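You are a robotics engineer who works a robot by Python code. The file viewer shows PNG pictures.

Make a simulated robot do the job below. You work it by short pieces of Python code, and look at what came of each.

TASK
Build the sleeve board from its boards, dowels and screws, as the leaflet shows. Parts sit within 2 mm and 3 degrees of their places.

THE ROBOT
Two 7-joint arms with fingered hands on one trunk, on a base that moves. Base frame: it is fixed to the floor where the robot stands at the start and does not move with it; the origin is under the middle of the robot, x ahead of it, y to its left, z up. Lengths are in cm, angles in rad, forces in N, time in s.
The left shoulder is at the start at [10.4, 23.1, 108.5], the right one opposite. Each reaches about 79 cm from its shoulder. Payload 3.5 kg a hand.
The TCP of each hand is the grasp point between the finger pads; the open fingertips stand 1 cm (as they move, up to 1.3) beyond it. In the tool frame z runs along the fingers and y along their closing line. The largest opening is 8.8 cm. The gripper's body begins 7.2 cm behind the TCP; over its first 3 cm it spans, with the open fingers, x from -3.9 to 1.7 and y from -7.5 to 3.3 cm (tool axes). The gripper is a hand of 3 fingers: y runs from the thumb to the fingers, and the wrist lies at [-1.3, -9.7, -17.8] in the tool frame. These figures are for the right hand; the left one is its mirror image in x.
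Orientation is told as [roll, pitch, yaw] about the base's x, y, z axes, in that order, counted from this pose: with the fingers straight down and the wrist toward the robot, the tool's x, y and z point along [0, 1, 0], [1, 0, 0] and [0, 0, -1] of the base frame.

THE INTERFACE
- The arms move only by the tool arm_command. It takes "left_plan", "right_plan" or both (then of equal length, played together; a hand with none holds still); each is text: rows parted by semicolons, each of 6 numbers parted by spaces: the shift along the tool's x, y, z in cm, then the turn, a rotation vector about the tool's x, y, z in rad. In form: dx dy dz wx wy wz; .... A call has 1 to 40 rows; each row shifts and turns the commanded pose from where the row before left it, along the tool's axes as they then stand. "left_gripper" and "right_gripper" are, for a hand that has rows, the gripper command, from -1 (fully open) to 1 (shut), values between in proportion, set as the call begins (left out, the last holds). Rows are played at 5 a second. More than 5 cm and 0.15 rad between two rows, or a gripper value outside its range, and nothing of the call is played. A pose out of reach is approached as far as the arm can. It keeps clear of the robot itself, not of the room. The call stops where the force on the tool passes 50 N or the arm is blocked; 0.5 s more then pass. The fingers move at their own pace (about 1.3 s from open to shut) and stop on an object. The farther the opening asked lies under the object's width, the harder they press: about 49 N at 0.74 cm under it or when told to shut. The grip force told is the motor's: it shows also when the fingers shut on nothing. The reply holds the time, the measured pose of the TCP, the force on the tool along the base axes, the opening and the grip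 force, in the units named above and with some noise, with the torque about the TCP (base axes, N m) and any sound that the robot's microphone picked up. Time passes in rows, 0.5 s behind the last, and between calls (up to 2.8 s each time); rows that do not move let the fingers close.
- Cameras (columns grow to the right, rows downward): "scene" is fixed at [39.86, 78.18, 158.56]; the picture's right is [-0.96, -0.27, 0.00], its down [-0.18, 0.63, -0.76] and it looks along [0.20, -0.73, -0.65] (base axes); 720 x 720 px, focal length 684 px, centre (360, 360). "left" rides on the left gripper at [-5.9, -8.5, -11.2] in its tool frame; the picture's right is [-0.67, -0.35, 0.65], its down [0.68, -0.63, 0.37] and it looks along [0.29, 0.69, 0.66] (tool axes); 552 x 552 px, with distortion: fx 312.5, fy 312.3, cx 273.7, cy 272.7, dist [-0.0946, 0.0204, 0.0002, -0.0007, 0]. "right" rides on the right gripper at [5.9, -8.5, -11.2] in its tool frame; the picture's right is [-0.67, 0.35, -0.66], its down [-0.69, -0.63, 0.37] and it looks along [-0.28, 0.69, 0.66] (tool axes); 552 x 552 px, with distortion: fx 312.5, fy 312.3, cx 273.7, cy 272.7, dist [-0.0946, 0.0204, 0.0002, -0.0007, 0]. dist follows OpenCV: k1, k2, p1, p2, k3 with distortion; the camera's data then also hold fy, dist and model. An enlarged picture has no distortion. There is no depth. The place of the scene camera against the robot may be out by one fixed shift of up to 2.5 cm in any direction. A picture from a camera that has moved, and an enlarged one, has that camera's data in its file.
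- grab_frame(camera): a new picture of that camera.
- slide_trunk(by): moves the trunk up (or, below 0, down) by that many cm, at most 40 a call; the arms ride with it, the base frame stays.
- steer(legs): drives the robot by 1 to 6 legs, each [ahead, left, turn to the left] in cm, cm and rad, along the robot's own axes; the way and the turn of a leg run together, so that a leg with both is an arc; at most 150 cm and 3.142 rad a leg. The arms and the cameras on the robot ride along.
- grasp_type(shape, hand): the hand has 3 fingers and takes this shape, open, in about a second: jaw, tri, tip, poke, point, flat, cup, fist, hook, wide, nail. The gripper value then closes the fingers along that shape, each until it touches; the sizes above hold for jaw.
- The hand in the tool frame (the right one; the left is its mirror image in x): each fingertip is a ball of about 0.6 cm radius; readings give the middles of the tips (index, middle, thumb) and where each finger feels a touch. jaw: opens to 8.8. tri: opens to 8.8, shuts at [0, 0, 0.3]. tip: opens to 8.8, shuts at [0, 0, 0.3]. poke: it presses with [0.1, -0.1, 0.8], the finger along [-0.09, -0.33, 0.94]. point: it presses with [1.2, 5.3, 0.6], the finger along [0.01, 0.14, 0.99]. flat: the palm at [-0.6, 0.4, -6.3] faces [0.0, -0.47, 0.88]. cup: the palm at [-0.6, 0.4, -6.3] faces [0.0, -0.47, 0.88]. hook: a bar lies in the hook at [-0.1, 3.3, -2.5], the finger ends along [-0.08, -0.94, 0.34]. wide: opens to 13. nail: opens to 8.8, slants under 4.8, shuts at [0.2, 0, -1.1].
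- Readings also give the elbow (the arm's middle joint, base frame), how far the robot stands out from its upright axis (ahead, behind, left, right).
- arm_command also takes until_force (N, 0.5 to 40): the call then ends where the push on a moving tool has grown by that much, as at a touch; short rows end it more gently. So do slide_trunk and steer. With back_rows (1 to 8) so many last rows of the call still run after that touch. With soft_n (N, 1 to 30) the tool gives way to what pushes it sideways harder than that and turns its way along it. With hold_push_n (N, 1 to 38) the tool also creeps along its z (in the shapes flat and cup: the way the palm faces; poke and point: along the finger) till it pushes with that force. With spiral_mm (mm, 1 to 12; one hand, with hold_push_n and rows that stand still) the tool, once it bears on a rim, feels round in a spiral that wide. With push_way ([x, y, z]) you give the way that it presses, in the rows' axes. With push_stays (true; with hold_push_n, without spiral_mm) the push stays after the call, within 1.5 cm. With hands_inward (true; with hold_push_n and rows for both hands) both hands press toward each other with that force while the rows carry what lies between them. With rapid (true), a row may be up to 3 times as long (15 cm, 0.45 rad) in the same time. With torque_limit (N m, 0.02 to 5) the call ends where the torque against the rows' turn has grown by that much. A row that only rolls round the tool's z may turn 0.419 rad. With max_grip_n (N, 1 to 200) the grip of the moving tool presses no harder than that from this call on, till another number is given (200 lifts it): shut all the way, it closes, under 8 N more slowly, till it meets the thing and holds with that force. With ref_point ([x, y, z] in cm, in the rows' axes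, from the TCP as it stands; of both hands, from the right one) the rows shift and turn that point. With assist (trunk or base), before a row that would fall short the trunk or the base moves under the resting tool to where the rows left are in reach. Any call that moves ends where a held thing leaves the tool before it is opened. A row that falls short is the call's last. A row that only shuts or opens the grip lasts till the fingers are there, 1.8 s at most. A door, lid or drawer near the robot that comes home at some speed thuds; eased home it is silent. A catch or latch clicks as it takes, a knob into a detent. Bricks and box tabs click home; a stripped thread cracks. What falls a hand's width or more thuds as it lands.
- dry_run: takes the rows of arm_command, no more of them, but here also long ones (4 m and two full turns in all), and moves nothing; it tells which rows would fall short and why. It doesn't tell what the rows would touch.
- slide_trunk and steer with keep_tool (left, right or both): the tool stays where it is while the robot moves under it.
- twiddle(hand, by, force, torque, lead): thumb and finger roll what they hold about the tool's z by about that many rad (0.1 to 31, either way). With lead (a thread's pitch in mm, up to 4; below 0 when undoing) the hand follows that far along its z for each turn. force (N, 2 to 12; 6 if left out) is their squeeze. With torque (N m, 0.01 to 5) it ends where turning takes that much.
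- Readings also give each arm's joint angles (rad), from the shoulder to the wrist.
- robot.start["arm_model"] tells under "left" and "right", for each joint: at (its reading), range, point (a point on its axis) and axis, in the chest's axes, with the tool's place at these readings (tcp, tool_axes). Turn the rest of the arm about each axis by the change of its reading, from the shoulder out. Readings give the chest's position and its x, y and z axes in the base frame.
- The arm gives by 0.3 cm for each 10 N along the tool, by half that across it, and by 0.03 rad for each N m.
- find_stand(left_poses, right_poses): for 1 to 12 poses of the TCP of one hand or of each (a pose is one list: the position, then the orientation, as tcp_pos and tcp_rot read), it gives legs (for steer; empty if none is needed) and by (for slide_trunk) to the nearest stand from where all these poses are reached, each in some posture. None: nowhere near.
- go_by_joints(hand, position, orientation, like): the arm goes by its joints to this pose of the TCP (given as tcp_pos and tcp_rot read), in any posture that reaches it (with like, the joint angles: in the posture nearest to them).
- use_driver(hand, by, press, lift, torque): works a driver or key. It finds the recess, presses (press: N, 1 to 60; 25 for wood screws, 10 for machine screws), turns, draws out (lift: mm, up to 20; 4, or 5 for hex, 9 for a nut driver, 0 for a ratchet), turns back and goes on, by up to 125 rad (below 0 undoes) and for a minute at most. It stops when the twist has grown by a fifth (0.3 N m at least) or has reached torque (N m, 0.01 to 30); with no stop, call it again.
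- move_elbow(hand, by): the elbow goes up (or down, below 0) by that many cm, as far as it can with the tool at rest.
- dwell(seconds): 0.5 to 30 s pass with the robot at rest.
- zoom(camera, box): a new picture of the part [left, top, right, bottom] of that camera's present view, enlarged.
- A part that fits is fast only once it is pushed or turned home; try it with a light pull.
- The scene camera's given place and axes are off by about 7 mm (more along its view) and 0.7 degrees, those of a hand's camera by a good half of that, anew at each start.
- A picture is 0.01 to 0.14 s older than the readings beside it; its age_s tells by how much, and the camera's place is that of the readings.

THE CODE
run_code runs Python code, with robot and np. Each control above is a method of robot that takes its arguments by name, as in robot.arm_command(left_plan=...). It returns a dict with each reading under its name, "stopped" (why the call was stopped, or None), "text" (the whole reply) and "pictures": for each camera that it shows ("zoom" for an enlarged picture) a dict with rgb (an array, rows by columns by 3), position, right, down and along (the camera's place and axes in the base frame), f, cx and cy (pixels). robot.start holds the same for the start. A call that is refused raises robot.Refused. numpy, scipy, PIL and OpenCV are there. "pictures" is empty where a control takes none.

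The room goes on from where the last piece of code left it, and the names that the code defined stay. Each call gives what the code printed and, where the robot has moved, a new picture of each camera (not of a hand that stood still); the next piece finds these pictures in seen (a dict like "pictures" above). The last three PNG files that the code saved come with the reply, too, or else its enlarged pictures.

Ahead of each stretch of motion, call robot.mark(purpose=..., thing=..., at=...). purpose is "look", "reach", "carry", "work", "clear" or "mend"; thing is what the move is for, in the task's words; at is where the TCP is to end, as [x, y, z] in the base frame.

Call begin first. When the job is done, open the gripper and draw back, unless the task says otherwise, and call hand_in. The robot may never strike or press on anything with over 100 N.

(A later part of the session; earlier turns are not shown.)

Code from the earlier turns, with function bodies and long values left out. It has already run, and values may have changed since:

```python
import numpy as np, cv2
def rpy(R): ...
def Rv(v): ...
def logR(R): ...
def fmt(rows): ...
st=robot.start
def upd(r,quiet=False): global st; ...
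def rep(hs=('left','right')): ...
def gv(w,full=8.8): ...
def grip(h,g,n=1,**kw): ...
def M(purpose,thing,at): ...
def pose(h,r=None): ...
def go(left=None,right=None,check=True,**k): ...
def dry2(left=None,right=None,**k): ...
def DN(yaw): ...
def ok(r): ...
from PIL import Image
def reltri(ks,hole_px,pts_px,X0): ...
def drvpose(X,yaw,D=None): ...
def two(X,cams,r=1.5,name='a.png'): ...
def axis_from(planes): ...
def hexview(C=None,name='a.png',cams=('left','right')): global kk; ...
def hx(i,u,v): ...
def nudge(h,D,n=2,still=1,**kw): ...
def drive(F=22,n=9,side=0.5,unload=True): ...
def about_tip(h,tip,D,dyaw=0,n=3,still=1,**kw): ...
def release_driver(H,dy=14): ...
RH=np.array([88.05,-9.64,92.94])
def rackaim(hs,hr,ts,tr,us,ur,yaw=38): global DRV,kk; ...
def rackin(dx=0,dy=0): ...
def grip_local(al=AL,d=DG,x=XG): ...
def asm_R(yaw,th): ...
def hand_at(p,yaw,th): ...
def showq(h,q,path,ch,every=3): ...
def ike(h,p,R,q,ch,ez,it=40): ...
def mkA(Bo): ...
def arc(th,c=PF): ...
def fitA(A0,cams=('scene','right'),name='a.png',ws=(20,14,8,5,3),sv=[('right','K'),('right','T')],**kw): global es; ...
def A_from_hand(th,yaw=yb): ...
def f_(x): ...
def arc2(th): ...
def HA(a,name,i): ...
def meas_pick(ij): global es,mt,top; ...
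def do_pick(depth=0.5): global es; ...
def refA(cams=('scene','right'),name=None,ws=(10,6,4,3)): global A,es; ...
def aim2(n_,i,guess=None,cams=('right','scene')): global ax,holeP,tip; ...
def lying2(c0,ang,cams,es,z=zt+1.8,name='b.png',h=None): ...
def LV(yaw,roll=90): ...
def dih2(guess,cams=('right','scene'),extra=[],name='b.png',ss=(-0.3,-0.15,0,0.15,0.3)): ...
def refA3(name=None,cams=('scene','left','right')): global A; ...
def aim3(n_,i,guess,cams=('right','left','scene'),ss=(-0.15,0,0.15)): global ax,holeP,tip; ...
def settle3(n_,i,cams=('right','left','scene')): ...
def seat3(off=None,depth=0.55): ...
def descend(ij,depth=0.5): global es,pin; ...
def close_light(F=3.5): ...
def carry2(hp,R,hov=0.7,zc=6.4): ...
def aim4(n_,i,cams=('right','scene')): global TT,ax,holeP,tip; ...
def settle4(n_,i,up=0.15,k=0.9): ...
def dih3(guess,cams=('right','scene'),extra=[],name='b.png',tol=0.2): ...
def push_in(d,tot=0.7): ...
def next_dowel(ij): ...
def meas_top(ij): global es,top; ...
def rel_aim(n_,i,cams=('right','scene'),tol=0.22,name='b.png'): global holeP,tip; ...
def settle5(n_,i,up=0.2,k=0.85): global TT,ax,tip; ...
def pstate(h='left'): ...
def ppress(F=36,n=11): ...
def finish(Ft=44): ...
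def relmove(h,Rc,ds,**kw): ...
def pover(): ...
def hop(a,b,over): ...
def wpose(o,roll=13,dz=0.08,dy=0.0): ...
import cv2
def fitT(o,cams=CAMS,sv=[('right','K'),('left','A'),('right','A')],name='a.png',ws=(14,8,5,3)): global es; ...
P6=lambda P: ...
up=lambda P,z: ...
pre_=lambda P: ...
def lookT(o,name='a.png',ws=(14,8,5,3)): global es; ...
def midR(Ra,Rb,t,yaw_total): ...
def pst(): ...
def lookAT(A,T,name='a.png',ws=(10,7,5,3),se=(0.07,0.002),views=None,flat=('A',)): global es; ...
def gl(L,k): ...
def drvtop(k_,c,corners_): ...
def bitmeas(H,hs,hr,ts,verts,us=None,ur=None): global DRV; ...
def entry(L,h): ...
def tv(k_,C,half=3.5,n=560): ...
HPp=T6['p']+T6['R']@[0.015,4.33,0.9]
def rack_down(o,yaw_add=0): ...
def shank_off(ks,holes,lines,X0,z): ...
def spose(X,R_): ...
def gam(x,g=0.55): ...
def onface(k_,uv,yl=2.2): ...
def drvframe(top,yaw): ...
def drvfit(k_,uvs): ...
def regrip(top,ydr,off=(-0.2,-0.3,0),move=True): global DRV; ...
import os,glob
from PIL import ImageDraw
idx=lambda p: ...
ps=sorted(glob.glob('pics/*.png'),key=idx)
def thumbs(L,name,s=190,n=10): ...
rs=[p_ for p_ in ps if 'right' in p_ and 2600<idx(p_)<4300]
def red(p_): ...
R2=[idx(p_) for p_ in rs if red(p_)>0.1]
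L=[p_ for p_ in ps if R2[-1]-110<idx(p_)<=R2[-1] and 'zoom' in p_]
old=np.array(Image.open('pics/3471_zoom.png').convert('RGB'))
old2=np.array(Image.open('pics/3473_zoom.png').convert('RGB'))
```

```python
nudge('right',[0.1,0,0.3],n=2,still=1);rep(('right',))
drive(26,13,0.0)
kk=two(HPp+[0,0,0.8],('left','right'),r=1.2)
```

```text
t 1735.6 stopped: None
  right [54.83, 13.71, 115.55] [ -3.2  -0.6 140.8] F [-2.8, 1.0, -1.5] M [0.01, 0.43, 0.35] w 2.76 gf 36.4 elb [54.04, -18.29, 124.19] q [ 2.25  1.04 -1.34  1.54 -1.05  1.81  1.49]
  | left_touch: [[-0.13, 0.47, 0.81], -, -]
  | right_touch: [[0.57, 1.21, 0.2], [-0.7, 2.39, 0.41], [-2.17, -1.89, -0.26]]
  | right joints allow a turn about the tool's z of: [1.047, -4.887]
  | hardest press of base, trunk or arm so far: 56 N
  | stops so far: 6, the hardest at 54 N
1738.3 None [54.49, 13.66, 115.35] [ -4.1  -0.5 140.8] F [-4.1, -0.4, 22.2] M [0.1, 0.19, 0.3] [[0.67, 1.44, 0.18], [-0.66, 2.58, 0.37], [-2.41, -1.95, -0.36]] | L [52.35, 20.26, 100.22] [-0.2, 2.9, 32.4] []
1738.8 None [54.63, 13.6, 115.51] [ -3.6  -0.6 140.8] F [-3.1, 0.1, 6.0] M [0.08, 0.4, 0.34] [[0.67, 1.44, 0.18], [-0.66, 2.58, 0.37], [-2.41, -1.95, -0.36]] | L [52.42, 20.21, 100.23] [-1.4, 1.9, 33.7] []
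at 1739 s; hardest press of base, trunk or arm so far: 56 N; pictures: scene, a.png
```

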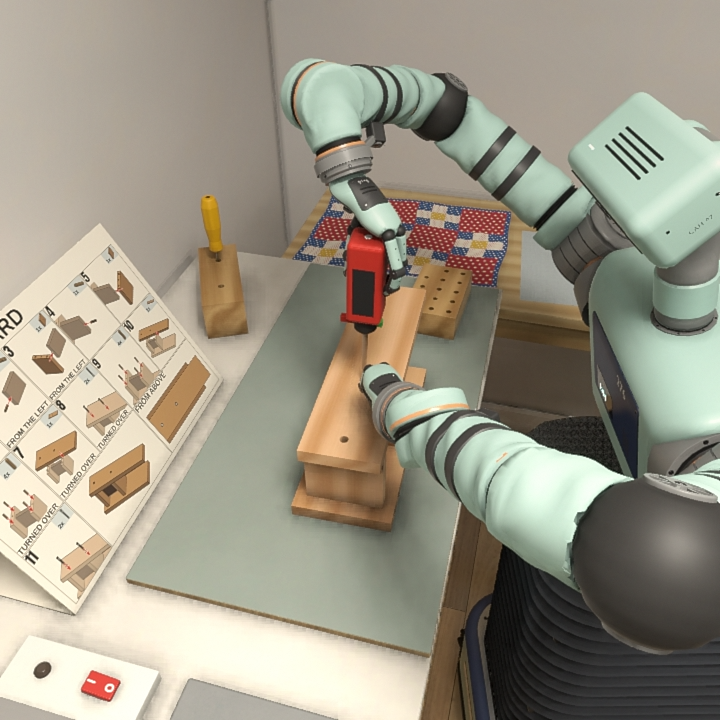

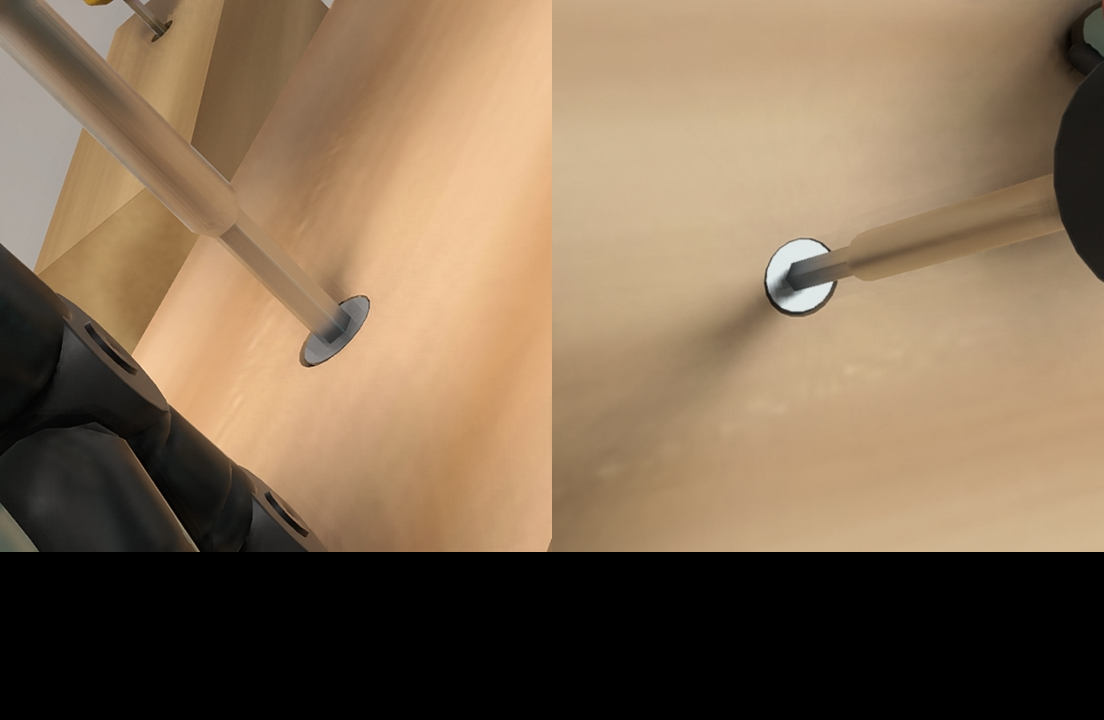

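```python
d=axis_from([(kk[0],(335,331),(16,0)),(kk[1],(800-552,276),(1055-552,202))])
k3=two(HPp+[0,0,12],('scene','left'),r=7)
print(st['text'])
```

```text
axis [ 0.025  0.02  -0.999] lean [1.4 1.2] cond [1.32 0.5 ]
clock: 1738.8
left_tcp_pos: [52.42, 20.21, 100.23]
left_tcp_rot: [-0.088, -0.389, -0.843]
left_contact_force: [-1.4, 1.9, 33.7]
left_still pressing with: 32
left_ft_torque: [-0.18, -0.09, -0.02]
left_grip_width: 0.0
left_gripper_force: 0.0
left_shape: poke
left_fingertips: [[-0.04, 0.29, 0.37], [0.73, -0.31, -3.87], [-0.55, -0.31, -3.36]]
left_touch: [[-0.1, 0.46, 0.81], -, -]
left_joint angles: [2.519, 1.223, -2.149, 2.332, 0.393, -0.087, 1.768]
left_elbow: [28.64, 53.83, 126.86]
right_tcp_pos: [54.63, 13.6, 115.51]
right_tcp_rot: [-0.062, -0.011, 2.457]
right_contact_force: [-3.1, 0.1, 6.0]
right_ft_torque: [0.08, 0.4, 0.34]
right_grip_width: 2.76
right_gripper_force: 35.9
right_shape: jaw
right_fingertips: [[0.67, 1.44, 0.18], [-0.66, 2.58, 0.37], [-2.41, -1.95, -0.36]]
right_touch: [[0.59, 1.19, 0.22], [-0.71, 2.43, 0.44], [-2.3, -1.94, -0.39]]
right_joint angles: [2.248, 1.047, -1.332, 1.541, -1.054, 1.799, 1.496]
right_elbow: [53.94, -18.27, 123.65]
right joints allow a turn about the tool's z of: [1.047, -4.887]
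trunk travel left (down, up): [-15.1, 30.3]
robot x, y, heading: [12.36, 7.85, 0.269]
stands out: [53.2, 26.2, 47.5, 42.5]
chest position: [16.49, 8.87, 106.89]
chest axes: [[0.9363, 0.2569, -0.2396], [-0.2648, 0.9643, -0.0008], [0.2309, 0.0642, 0.9709]]
hardest press of base, trunk or arm so far: 56 N
stops so far: 6, the hardest at 54 N
at 1739 s; hardest press of base, trunk or arm so far: 56 N; pictures: a.png
```

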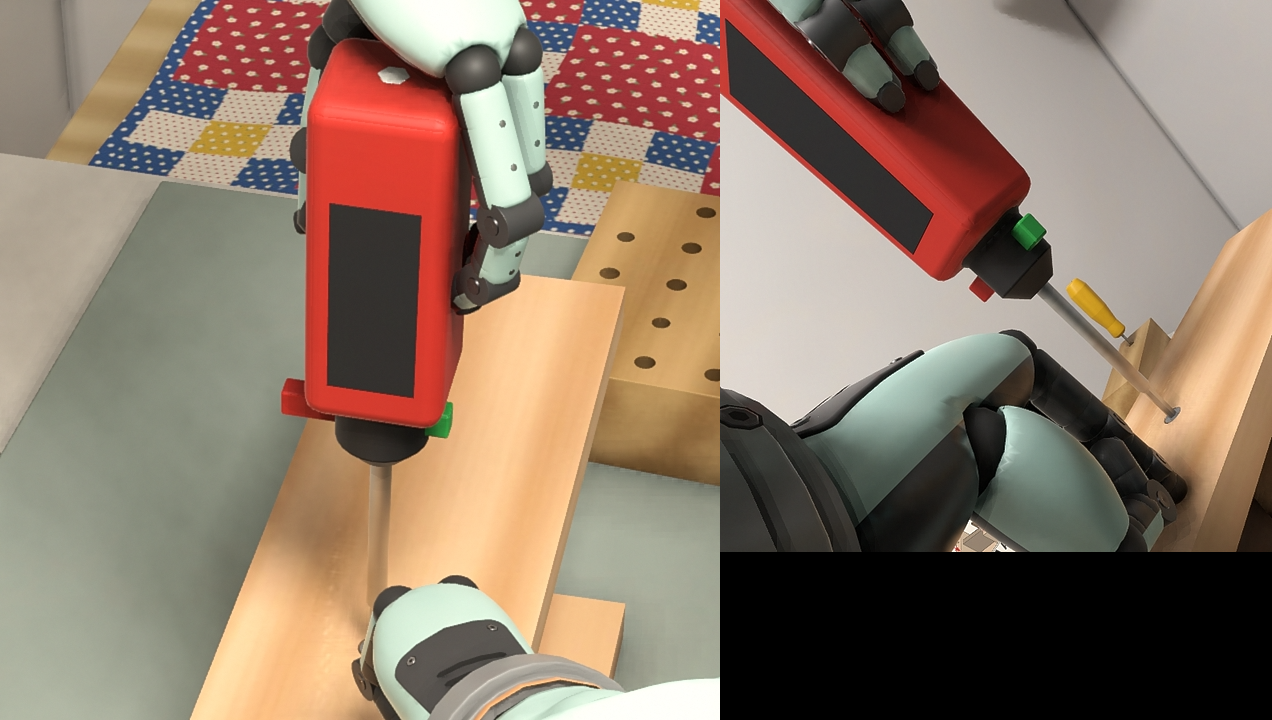

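```python
drive(36,12,0.0)
kk=two(HPp+[0,0,0.8],('left','right'),r=1.2)
```

```text
1741.7 None [54.46, 13.71, 115.26] [ -4.3  -0.7 140.8] F [-1.7, -1.1, 31.9] M [0.18, 0.17, 0.26] [[0.72, 1.32, 0.19], [-0.66, 2.58, 0.37], [-2.53, -1.95, -0.46]] | L [52.34, 20.26, 100.22] [1.2, 3.7, 31.4] []
1742.4 None [54.54, 13.62, 115.39] [ -3.5  -0.7 141. ] F [-1.8, -0.2, 4.2] M [0.1, 0.32, 0.43] [[0.63, 1.39, 0.23], [-0.66, 2.58, 0.37], [-2.42, -1.93, -0.41]] | L [52.42, 20.2, 100.24] [-1.2, 1.0, 32.4] []
at 1742 s; hardest press of base, trunk or arm so far: 56 N; pictures: scene, a.png
```

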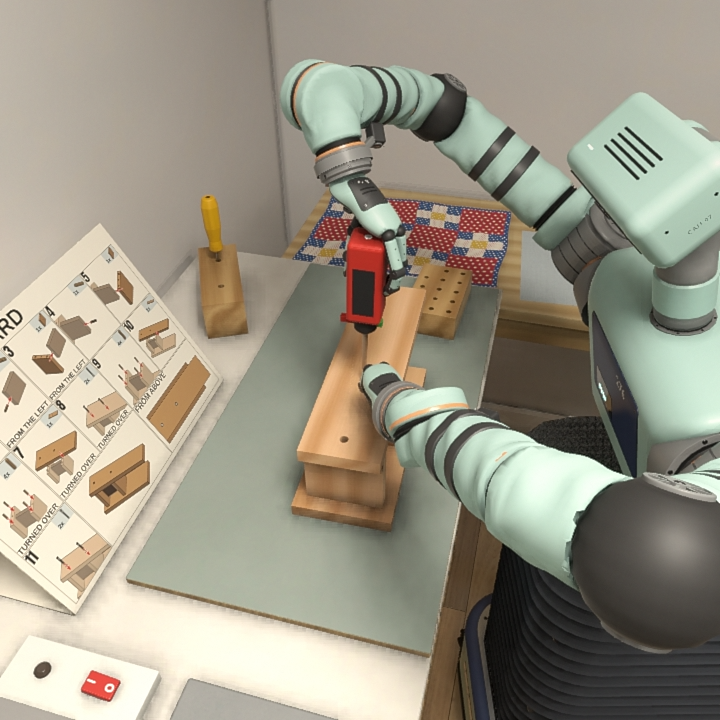

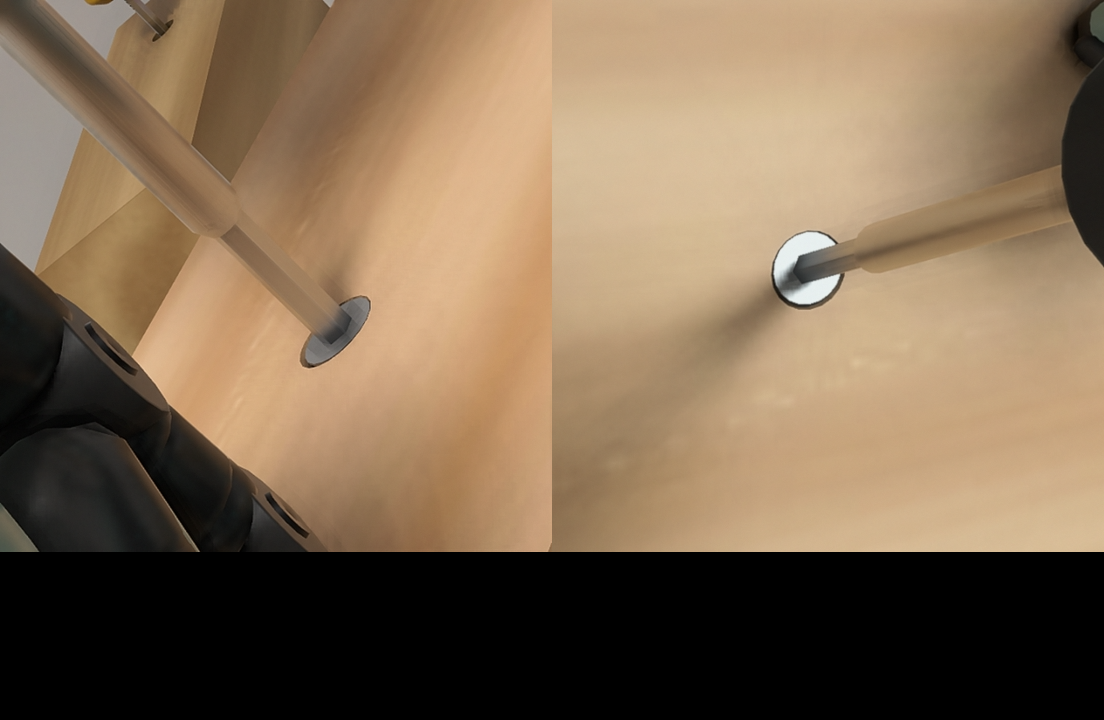

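```python
release_driver(HPp,dy=4)
kk=two(HPp+[0,0,4.5],('left','right'),r=3.2)
```

```text
t 1743.1 stopped: None
  right [54.66, 13.66, 115.51] [ -3.7  -0.7 144.6] F [-1.7, 0.1, 3.5] M [-0.03, 0.11, 0.37] w 2.78 gf 27.2 elb [54.12, -17.8, 123.81] q [ 2.24  1.03 -1.33  1.52 -1.07  1.85  1.41]
  | left_touch: [[-0.13, 0.53, 0.79], -, -]
  | right_touch: [[0.68, 1.28, 0.21], [-0.86, 2.38, 0.42], [-2.07, -1.94, -0.33]]
  | right joints allow a turn about the tool's z of: [1.222, -4.887]
  | hardest press of base, trunk or arm so far: 56 N
  | stops so far: 6, the hardest at 54 N
t 1745.0 stopped: None
  right [54.72, 13.69, 117.47] [ -3.8  -0.2 144.3] F [-0.1, -0.3, -4.7] M [-0.07, 0.01, 0.02] w 2.64 gf 25.8 elb [53.36, -16.87, 124.97] q [ 2.29  1.01 -1.33  1.46 -1.08  1.91  1.4 ]
  | left_touch: [[-0.06, 0.46, 0.79], -, -]
  | right_touch: [[0.36, 1.24, 0.31], [-0.82, 2.18, 0.53], [-2.27, -2.0, -0.24]]
  | right joints allow a turn about the tool's z of: [1.222, -0.873]
  | hardest press of base, trunk or arm so far: 56 N
  | stops so far: 6, the hardest at 54 N
[[0.55, 1.5, 0.28], [-0.74, 2.44, 0.46], [-2.37, -2.18, -0.33]]
at 1745 s; hardest press of base, trunk or arm so far: 56 N; pictures: scene, right, a.png
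```

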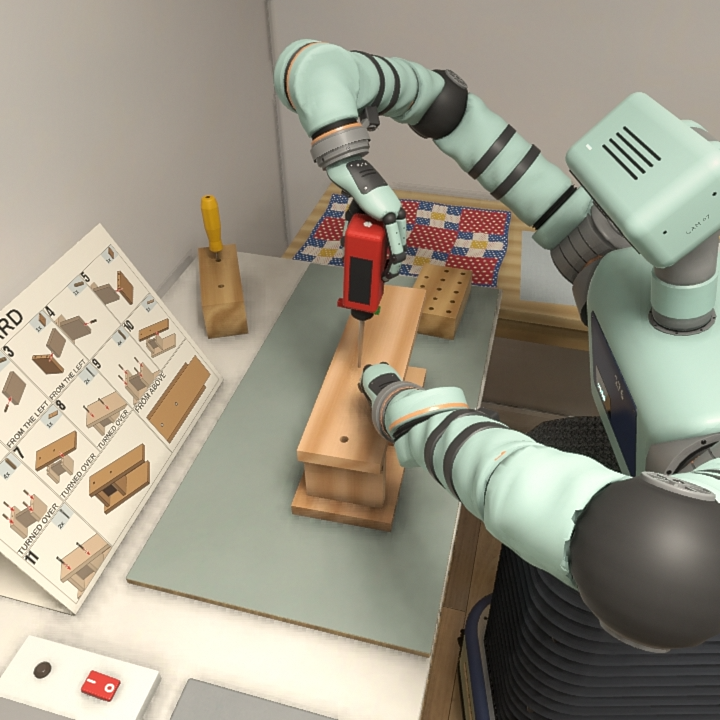

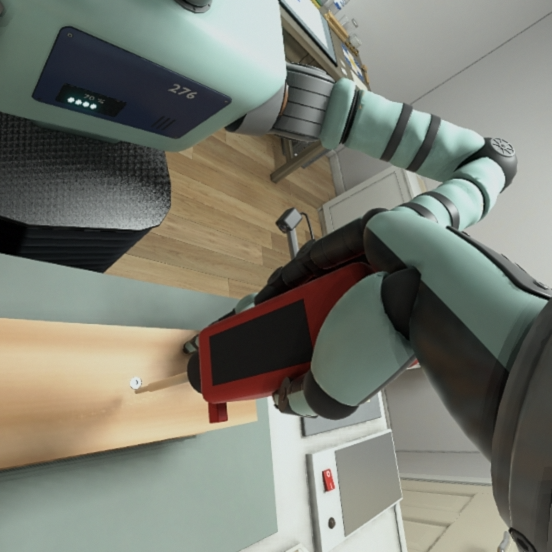

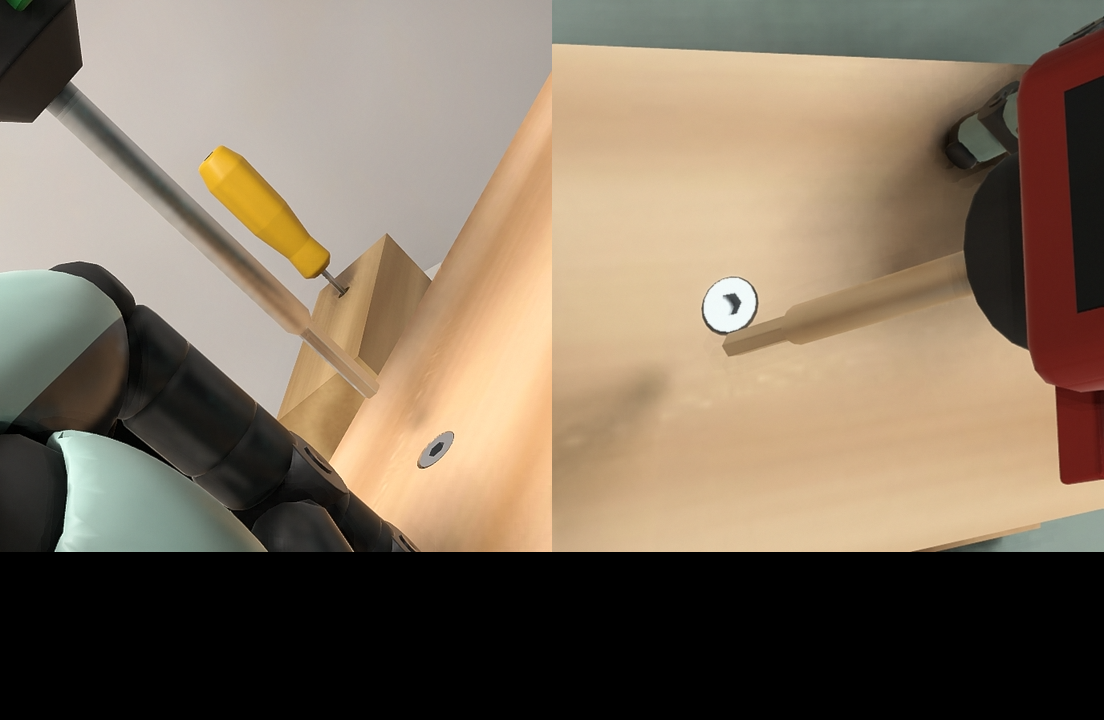

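```python
o=reltri(kk,[(435,450),(178,305)],[[(372,391),(182,343)]],HPp)[0];d=axis_from([(kk[0],(372,391),(62,99)),(kk[1],(182,343),(414,272))])
p,R=pose('right');DRV=dict(t=R.T@(HPp+o-p),a=R.T@d);print(DRV,DRV['t']-DRV['a']*DRV['t'][2]/DRV['a'][2])
W=[(p+[2.5,-2,3],R,2),drvpose([76,-3,103],70),drvpose(RH+[-1.0,0.5,5],36)+(3,),drvpose(RH+[0,0,2.4],36)+(1.2,)]
t=dry2(right=W);print(t[:200])
if t.startswith('every'):
    M('carry','electric driver',W[-1][0])
    ok(go(right=W,still=1,rg=1,max_grip_n=14));print(st['right_fingertips'],st['left_contact_force'])
    kk=two(RH+[0,0,2.5],('scene','right'),r=3)
```

```text
[ 0.779 -0.547  1.684] [0.007, 0.007]
axis [ 0.072 -0.071 -0.995] lean [ 4.1 -4.1] cond [1.33 0.48]
{'t': array([-0.493, -1.272, 16.092]), 'a': array([ 0.081, -0.104,  0.991])} [-1.813  0.421  0.   ]
every row is in reach
right fingertips at the last pose, as now bent (base frame): [[87.5, -7.1, 111.2], [89.0, -7.5, 111.2], [86.2, -11.6, 111.7]]
rows 23
t 1750.5 stopped: None
  right [86.57, -8.42, 111.48] [-4.8 -5.6 36.3] F [-0.5, -0.1, -3.1] M [0.01, 0.07, -0.01] w 3.03 gf 14.3 elb [51.91, -26.65, 120.29] q [ 2.14  1.33 -1.59  1.14 -1.57  1.25  2.66]
  | left_touch: [[-0.01, 0.61, 0.85], -, -]
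  | right_touch: [[0.51, 1.5, 0.37], [-0.91, 2.09, 0.39], [-1.48, -2.29, -0.01]]
  | right joints allow a turn about the tool's z of: [0.175, -0.698]
  | hardest press of base, trunk or arm so far: 56 N
  | stops so far: 6, the hardest at 54 N
[[0.69, 1.9, 0.29], [-0.67, 2.47, 0.41], [-1.66, -2.41, -0.02]] [-3.9, 4.1, 32.9]
at 1750 s; hardest press of base, trunk or arm so far: 56 N; pictures: scene, right, a.png
```

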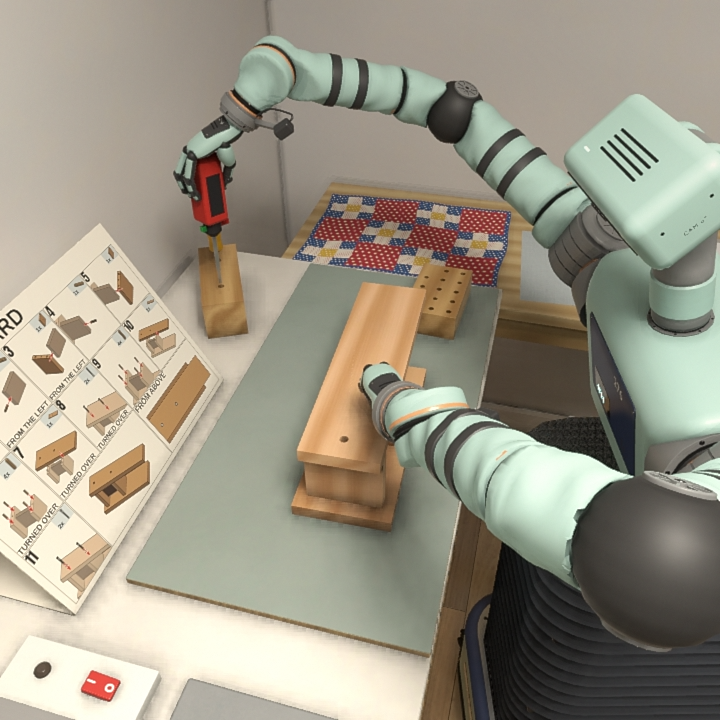

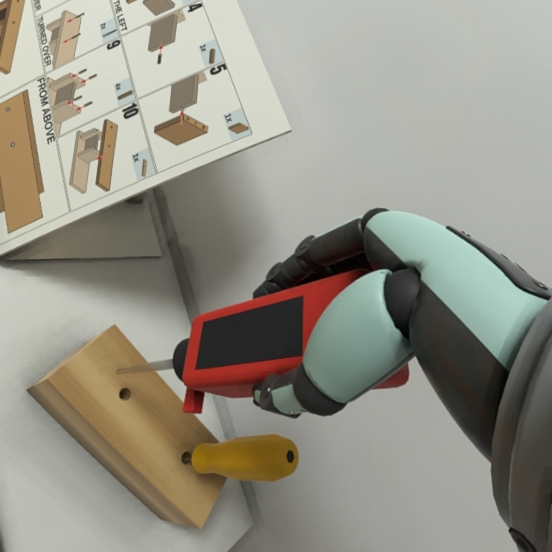

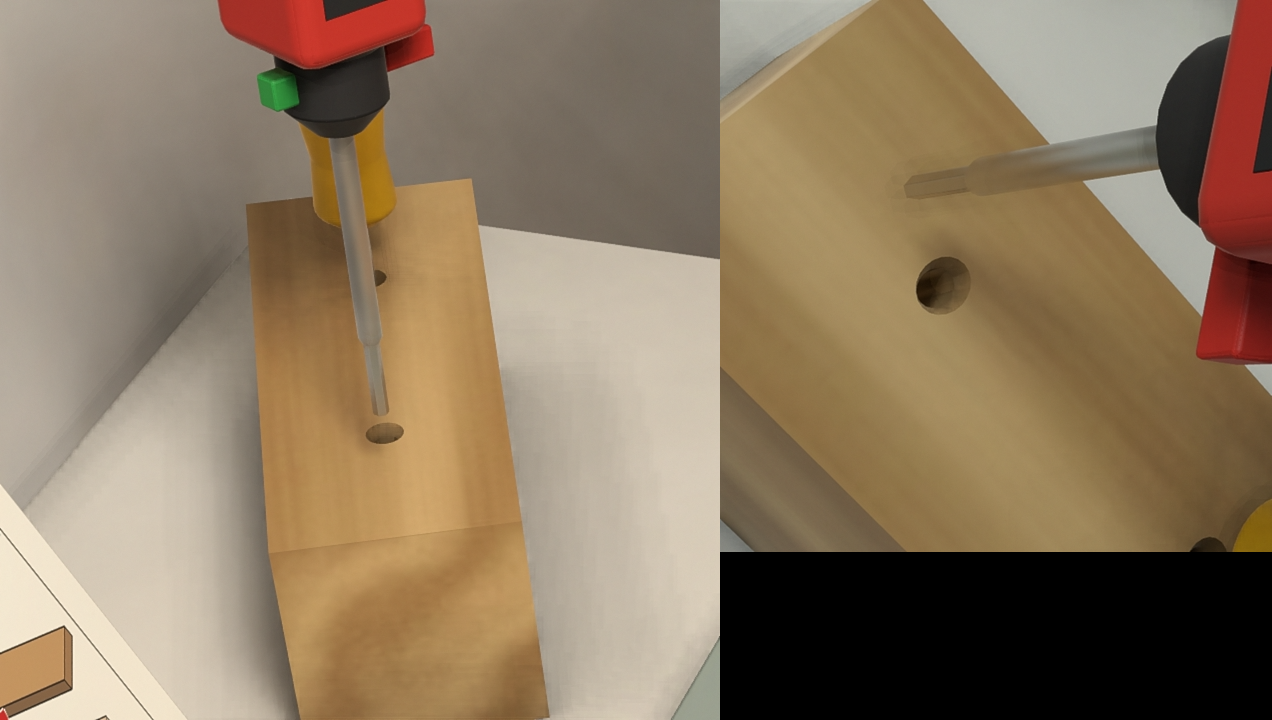

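```python
o=reltri(kk,[(384,433),(223,285)],[[(381,412),(194,187)]],RH)[0];d=axis_from([(kk[0],(381,412),(342,138)),(kk[1],(194,187),(436,147))])
p,R=pose('right');DRV=dict(t=R.T@(RH+o-p),a=R.T@d);print(DRV,DRV['t']-DRV['a']*DRV['t'][2]/DRV['a'][2])
W1=drvpose(RH+[0,0,0.6],36);W2=drvpose(RH+[0,0,-6.9],36);t=dry2(right=[W1,W2]);print(t[:200],np.degrees(rpy(W1[1])))
if t.startswith('every'):
    ok(go(right=[W1],v=0.8,w=0.05,quiet=True,still=1));kk=two(RH+[0,0,0.5],('scene','right'),r=1.5)
```

```text
[-1.109  1.963  2.192] [0.0, 0.0]
axis [-0.037  0.108 -0.994] lean [-2.1  6.2] cond [1.26 0.63]
{'t': array([ 1.748, -0.864, 16.253]), 'a': array([ 0.191, -0.063,  0.979])} [-1.427  0.181  0.   ]
every row is in reach
right fingertips at the last pose, as now bent (base frame): [[88.2, -7.0, 102.0], [89.5, -7.8, 102.2], [86.1, -11.3, 102.4]] [-11.055  -3.613  36.35 ]
at 1752 s; hardest press of base, trunk or arm so far: 56 N; pictures: scene, right, a.png
```

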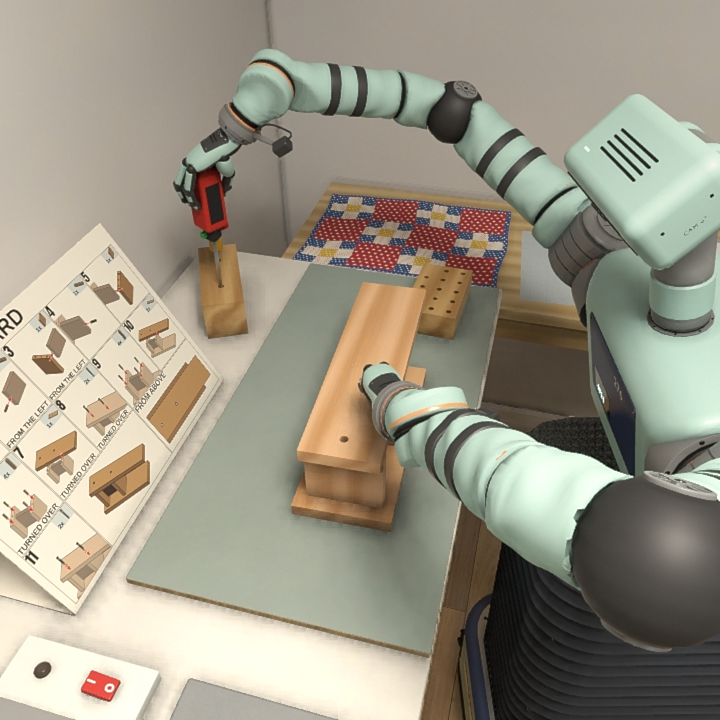

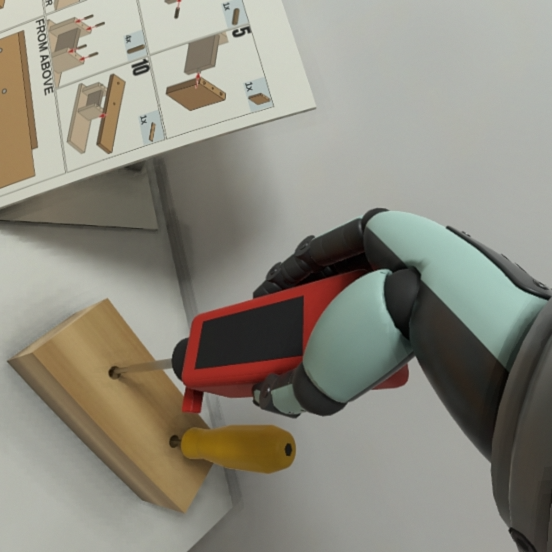

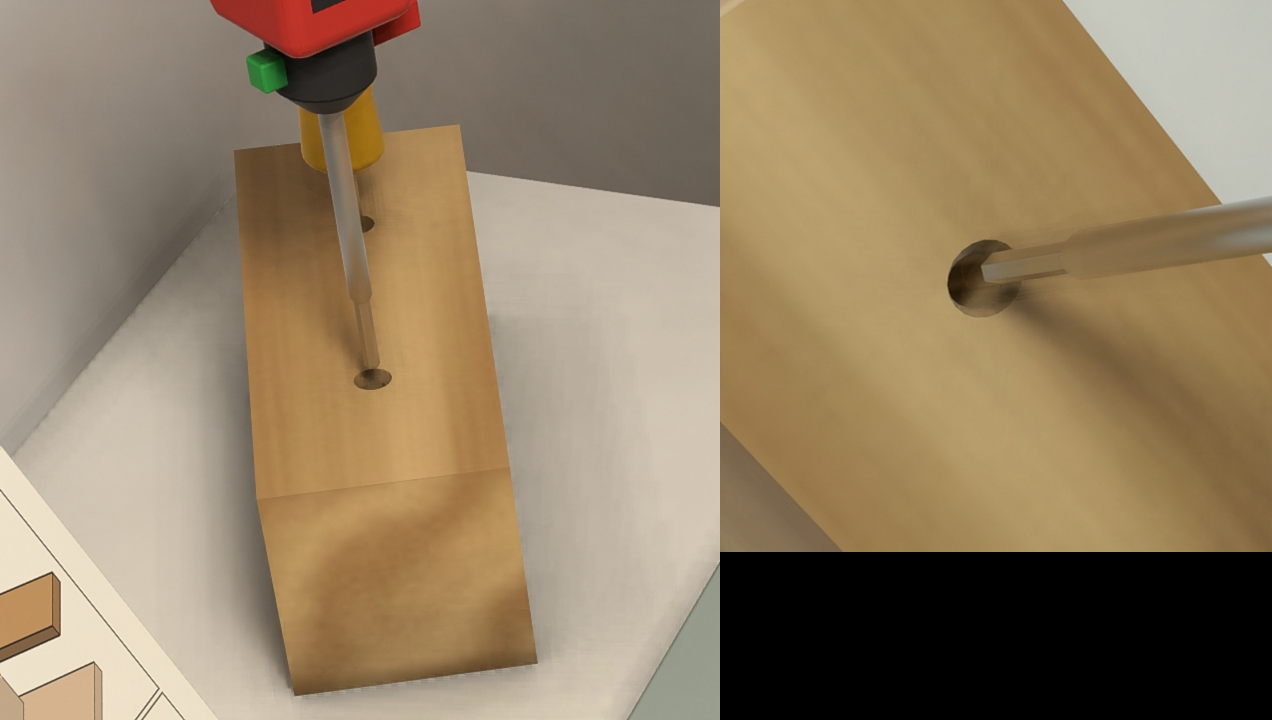

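```python
o=reltri(kk,[(372,379),(264,278)],[[(370,366),(274,269)]],RH)[0];d=axis_from([(kk[0],(370,366),(331,114)),(kk[1],(274,269),(551,225))])
p,R=pose('right');DRV['t']=R.T@(RH+o-p)
R_=pose('right')[1];rows=[np.r_[R_.T@np.array([-o[0]+0.03,-o[1]-0.03,-0.3]),0,0,0]]+[np.r_[R_.T@np.array([0,0,-0.5]),0,0,0]]*15
r=ok(upd(robot.arm_command(right_plan=fmt(rows),until_force=6),True));rep(('right',));t=pose('right')[0]+pose('right')[1]@DRV['t']-RH;print('tip',t)
kk=two(RH+[0,0,0.5],('scene','right'),r=1.5)
```

```text
[-0.088  0.122  0.537] [0.015, 0.015]
axis [ 0.008  0.004 -1.   ] lean [0.5 0.2] cond [1.27 0.62]
t 1755.7 stopped: stopped in row 16 (right hand): the force on the tool changed by as much as was asked; the commanded pose now lies on the row's line, as far along as the tool got
  right [86.99, -8.74, 102.89] [-11.   -4.1  36.5] F [-0.2, 0.4, -1.9] M [0.05, -0.02, 0.06] w 3.09 gf 14.2 elb [52.29, -27.68, 118.14] q [ 2.03  1.38 -1.67  1.34 -1.68  1.02  2.87]
  | left_touch: [[-0.13, 0.54, 0.84], -, -]
  | right_touch: [[0.5, 1.54, 0.31], [-0.94, 2.05, 0.39], [-1.5, -2.35, -0.06]]
  | right joints allow a turn about the tool's z of: [0.0, -0.873]
  | hardest press of base, trunk or arm so far: 56 N
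  | stops so far: 6, the hardest at 54 N
  | stopped in row 16 (right hand): the force on the tool changed by as much as was asked; the commanded pose now lies on the row's line, as far along as the tool got
tip [-0.208 -0.028 -6.363]
at 1756 s; hardest press of base, trunk or arm so far: 56 N; pictures: scene, right, a.png
```

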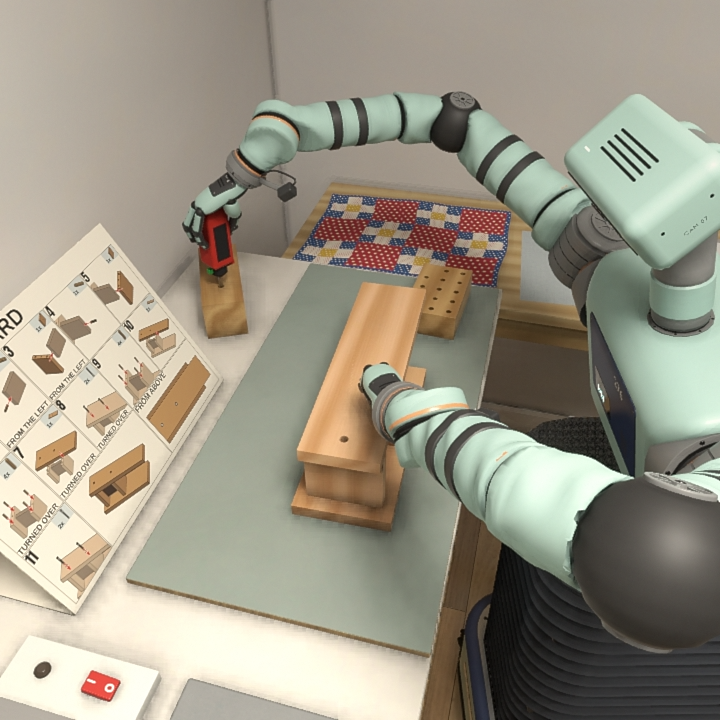

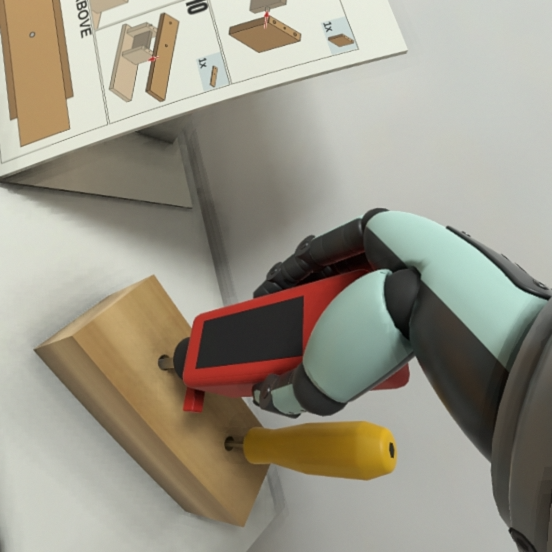

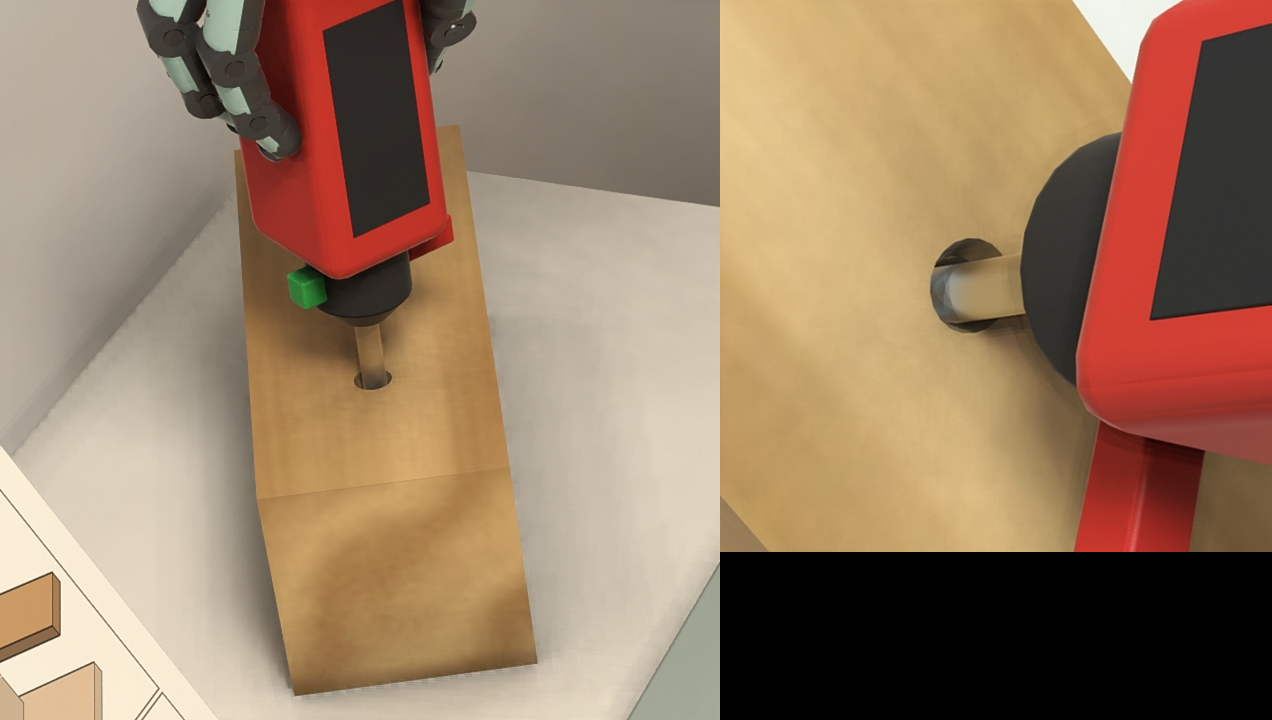

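```python
M('clear','electric driver',pose('right')[0])
grip('right',1,2,max_grip_n=4)
grip('right',gv(7.0),1,max_grip_n=18)
cs=two(np.array([87.8,-9.4,104]),('scene','right'),r=3)
```

```text
t 1756.5 stopped: None
  right [87.0, -8.75, 102.83] [-11.1  -3.8  36.5] F [0.1, 0.2, 1.4] M [-0.07, 0.1, 0.02] w 3.16 gf 4.8 elb [52.1, -28.05, 118.22] q [ 2.03  1.37 -1.67  1.34 -1.68  1.03  2.86]
  | left_touch: [[0.02, 0.61, 0.78], -, -]
  | right_touch: [[0.55, 1.63, 0.42], [-1.01, 2.02, 0.55], [-0.74, -2.47, 0.18]]
  | right joints allow a turn about the tool's z of: [0.0, -0.873]
  | hardest press of base, trunk or arm so far: 56 N
  | stops so far: 6, the hardest at 54 N
  tips [[0.57, 1.96, 0.41], [-0.86, 2.41, 0.51], [-0.86, -2.65, 0.2]]
t 1758.7 stopped: None
  right [87.01, -8.73, 102.86] [-11.1  -3.9  36.6] F [-0.5, -0.9, 0.7] M [0.0, 0.02, -0.02] w 6.7 gf 0.1 elb [52.1, -28.05, 118.22] q [ 2.03  1.37 -1.67  1.34 -1.68  1.03  2.86]
  | left_touch: [[-0.09, 0.64, 0.83], -, -]
  | right joints allow a turn about the tool's z of: [0.0, -0.873]
  | hardest press of base, trunk or arm so far: 56 N
  | stops so far: 6, the hardest at 54 N
  tips [[0.44, 4.04, 0.33], [-0.9, 4.14, 0.31], [-0.07, -4.26, 0.17]]
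at 1759 s; hardest press of base, trunk or arm so far: 56 N; pictures: scene, right, a.png
```

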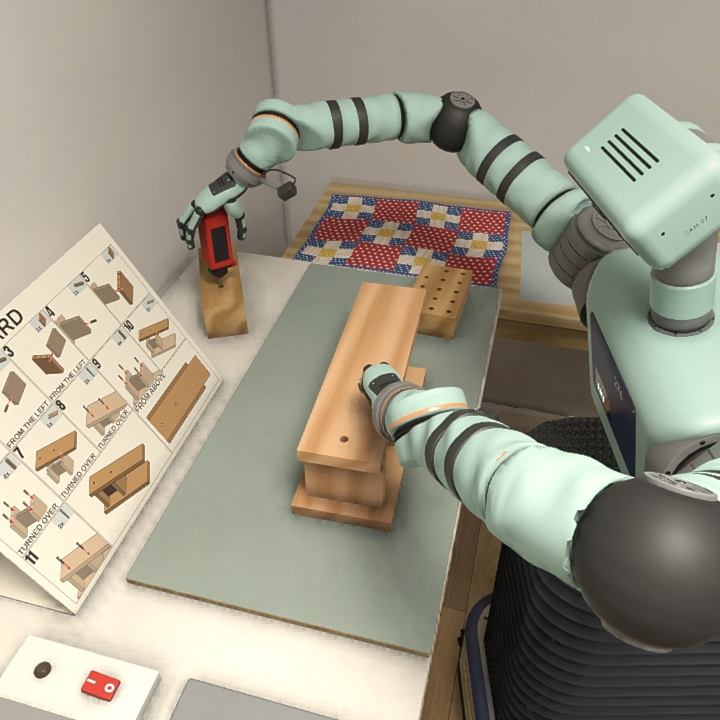

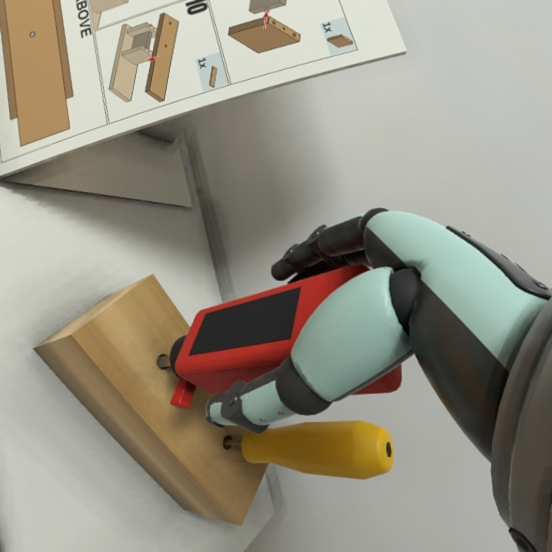

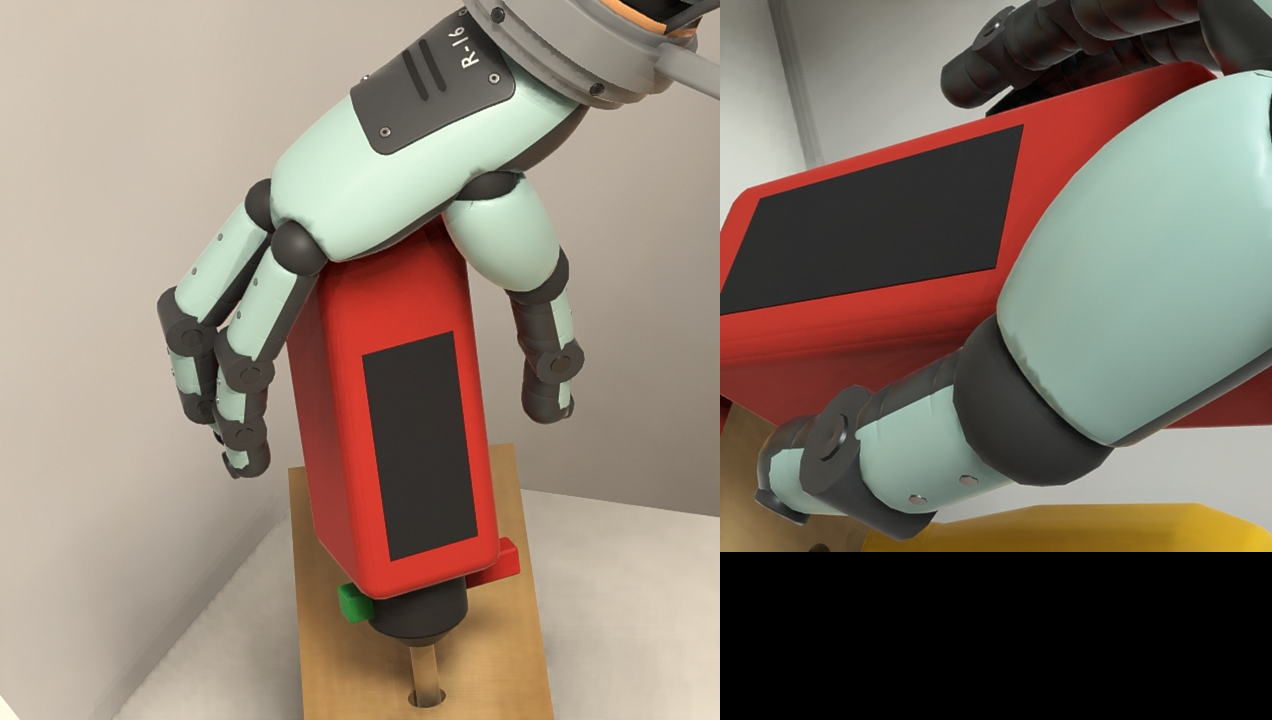

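```python
top,ydr=drvfit(cs[0],[(362,355),(453,331),(478,535),(391,561)])
ax=top+(RH-top)*(108.62-103.3)/(108.62-92.94);R_=DN(ydr);G=ax-R_@np.array([-0.2,-0.3,0]);print(G)
p,R=pose('right')
M('reach','electric driver',G)
ok(go(right=[((p+G)/2+[0,0,0.6],R@Rv(0.5*logR(R.T@R_))),(G+[0,0,-0.05],R_)],v=0.5,w=0.07,still=1));e_=pose('right')[0]-G;print(e_)
cs=two(np.array([87.8,-9.4,104]),('scene','right'),r=3)
```

```text
[87.425 -9.597 49.056] [ 0.9  0.3  0.1 -0.6 -0.8 -0.4 -1.1  0.7] [0.032 0.039 0.665]
[ 87.683  -9.254 103.3  ]
rows 8
t 1760.5 stopped: None
  right [87.69, -9.2, 103.28] [ 0.  -0.1 48.9] F [-0.8, -0.3, 0.9] M [-0.01, 0.0, -0.03] w 6.7 gf 0.1 elb [54.78, -24.78, 116.52] q [ 1.95  1.23 -1.57  0.91 -1.34  1.34  2.22]
  | left_touch: [[-0.05, 0.57, 0.79], -, -]
  | right joints allow a turn about the tool's z of: [0.349, -0.349]
  | hardest press of base, trunk or arm so far: 56 N
  | stops so far: 6, the hardest at 54 N
[ 0.007  0.054 -0.02 ]
at 1761 s; hardest press of base, trunk or arm so far: 56 N; pictures: scene, right, a.png
```

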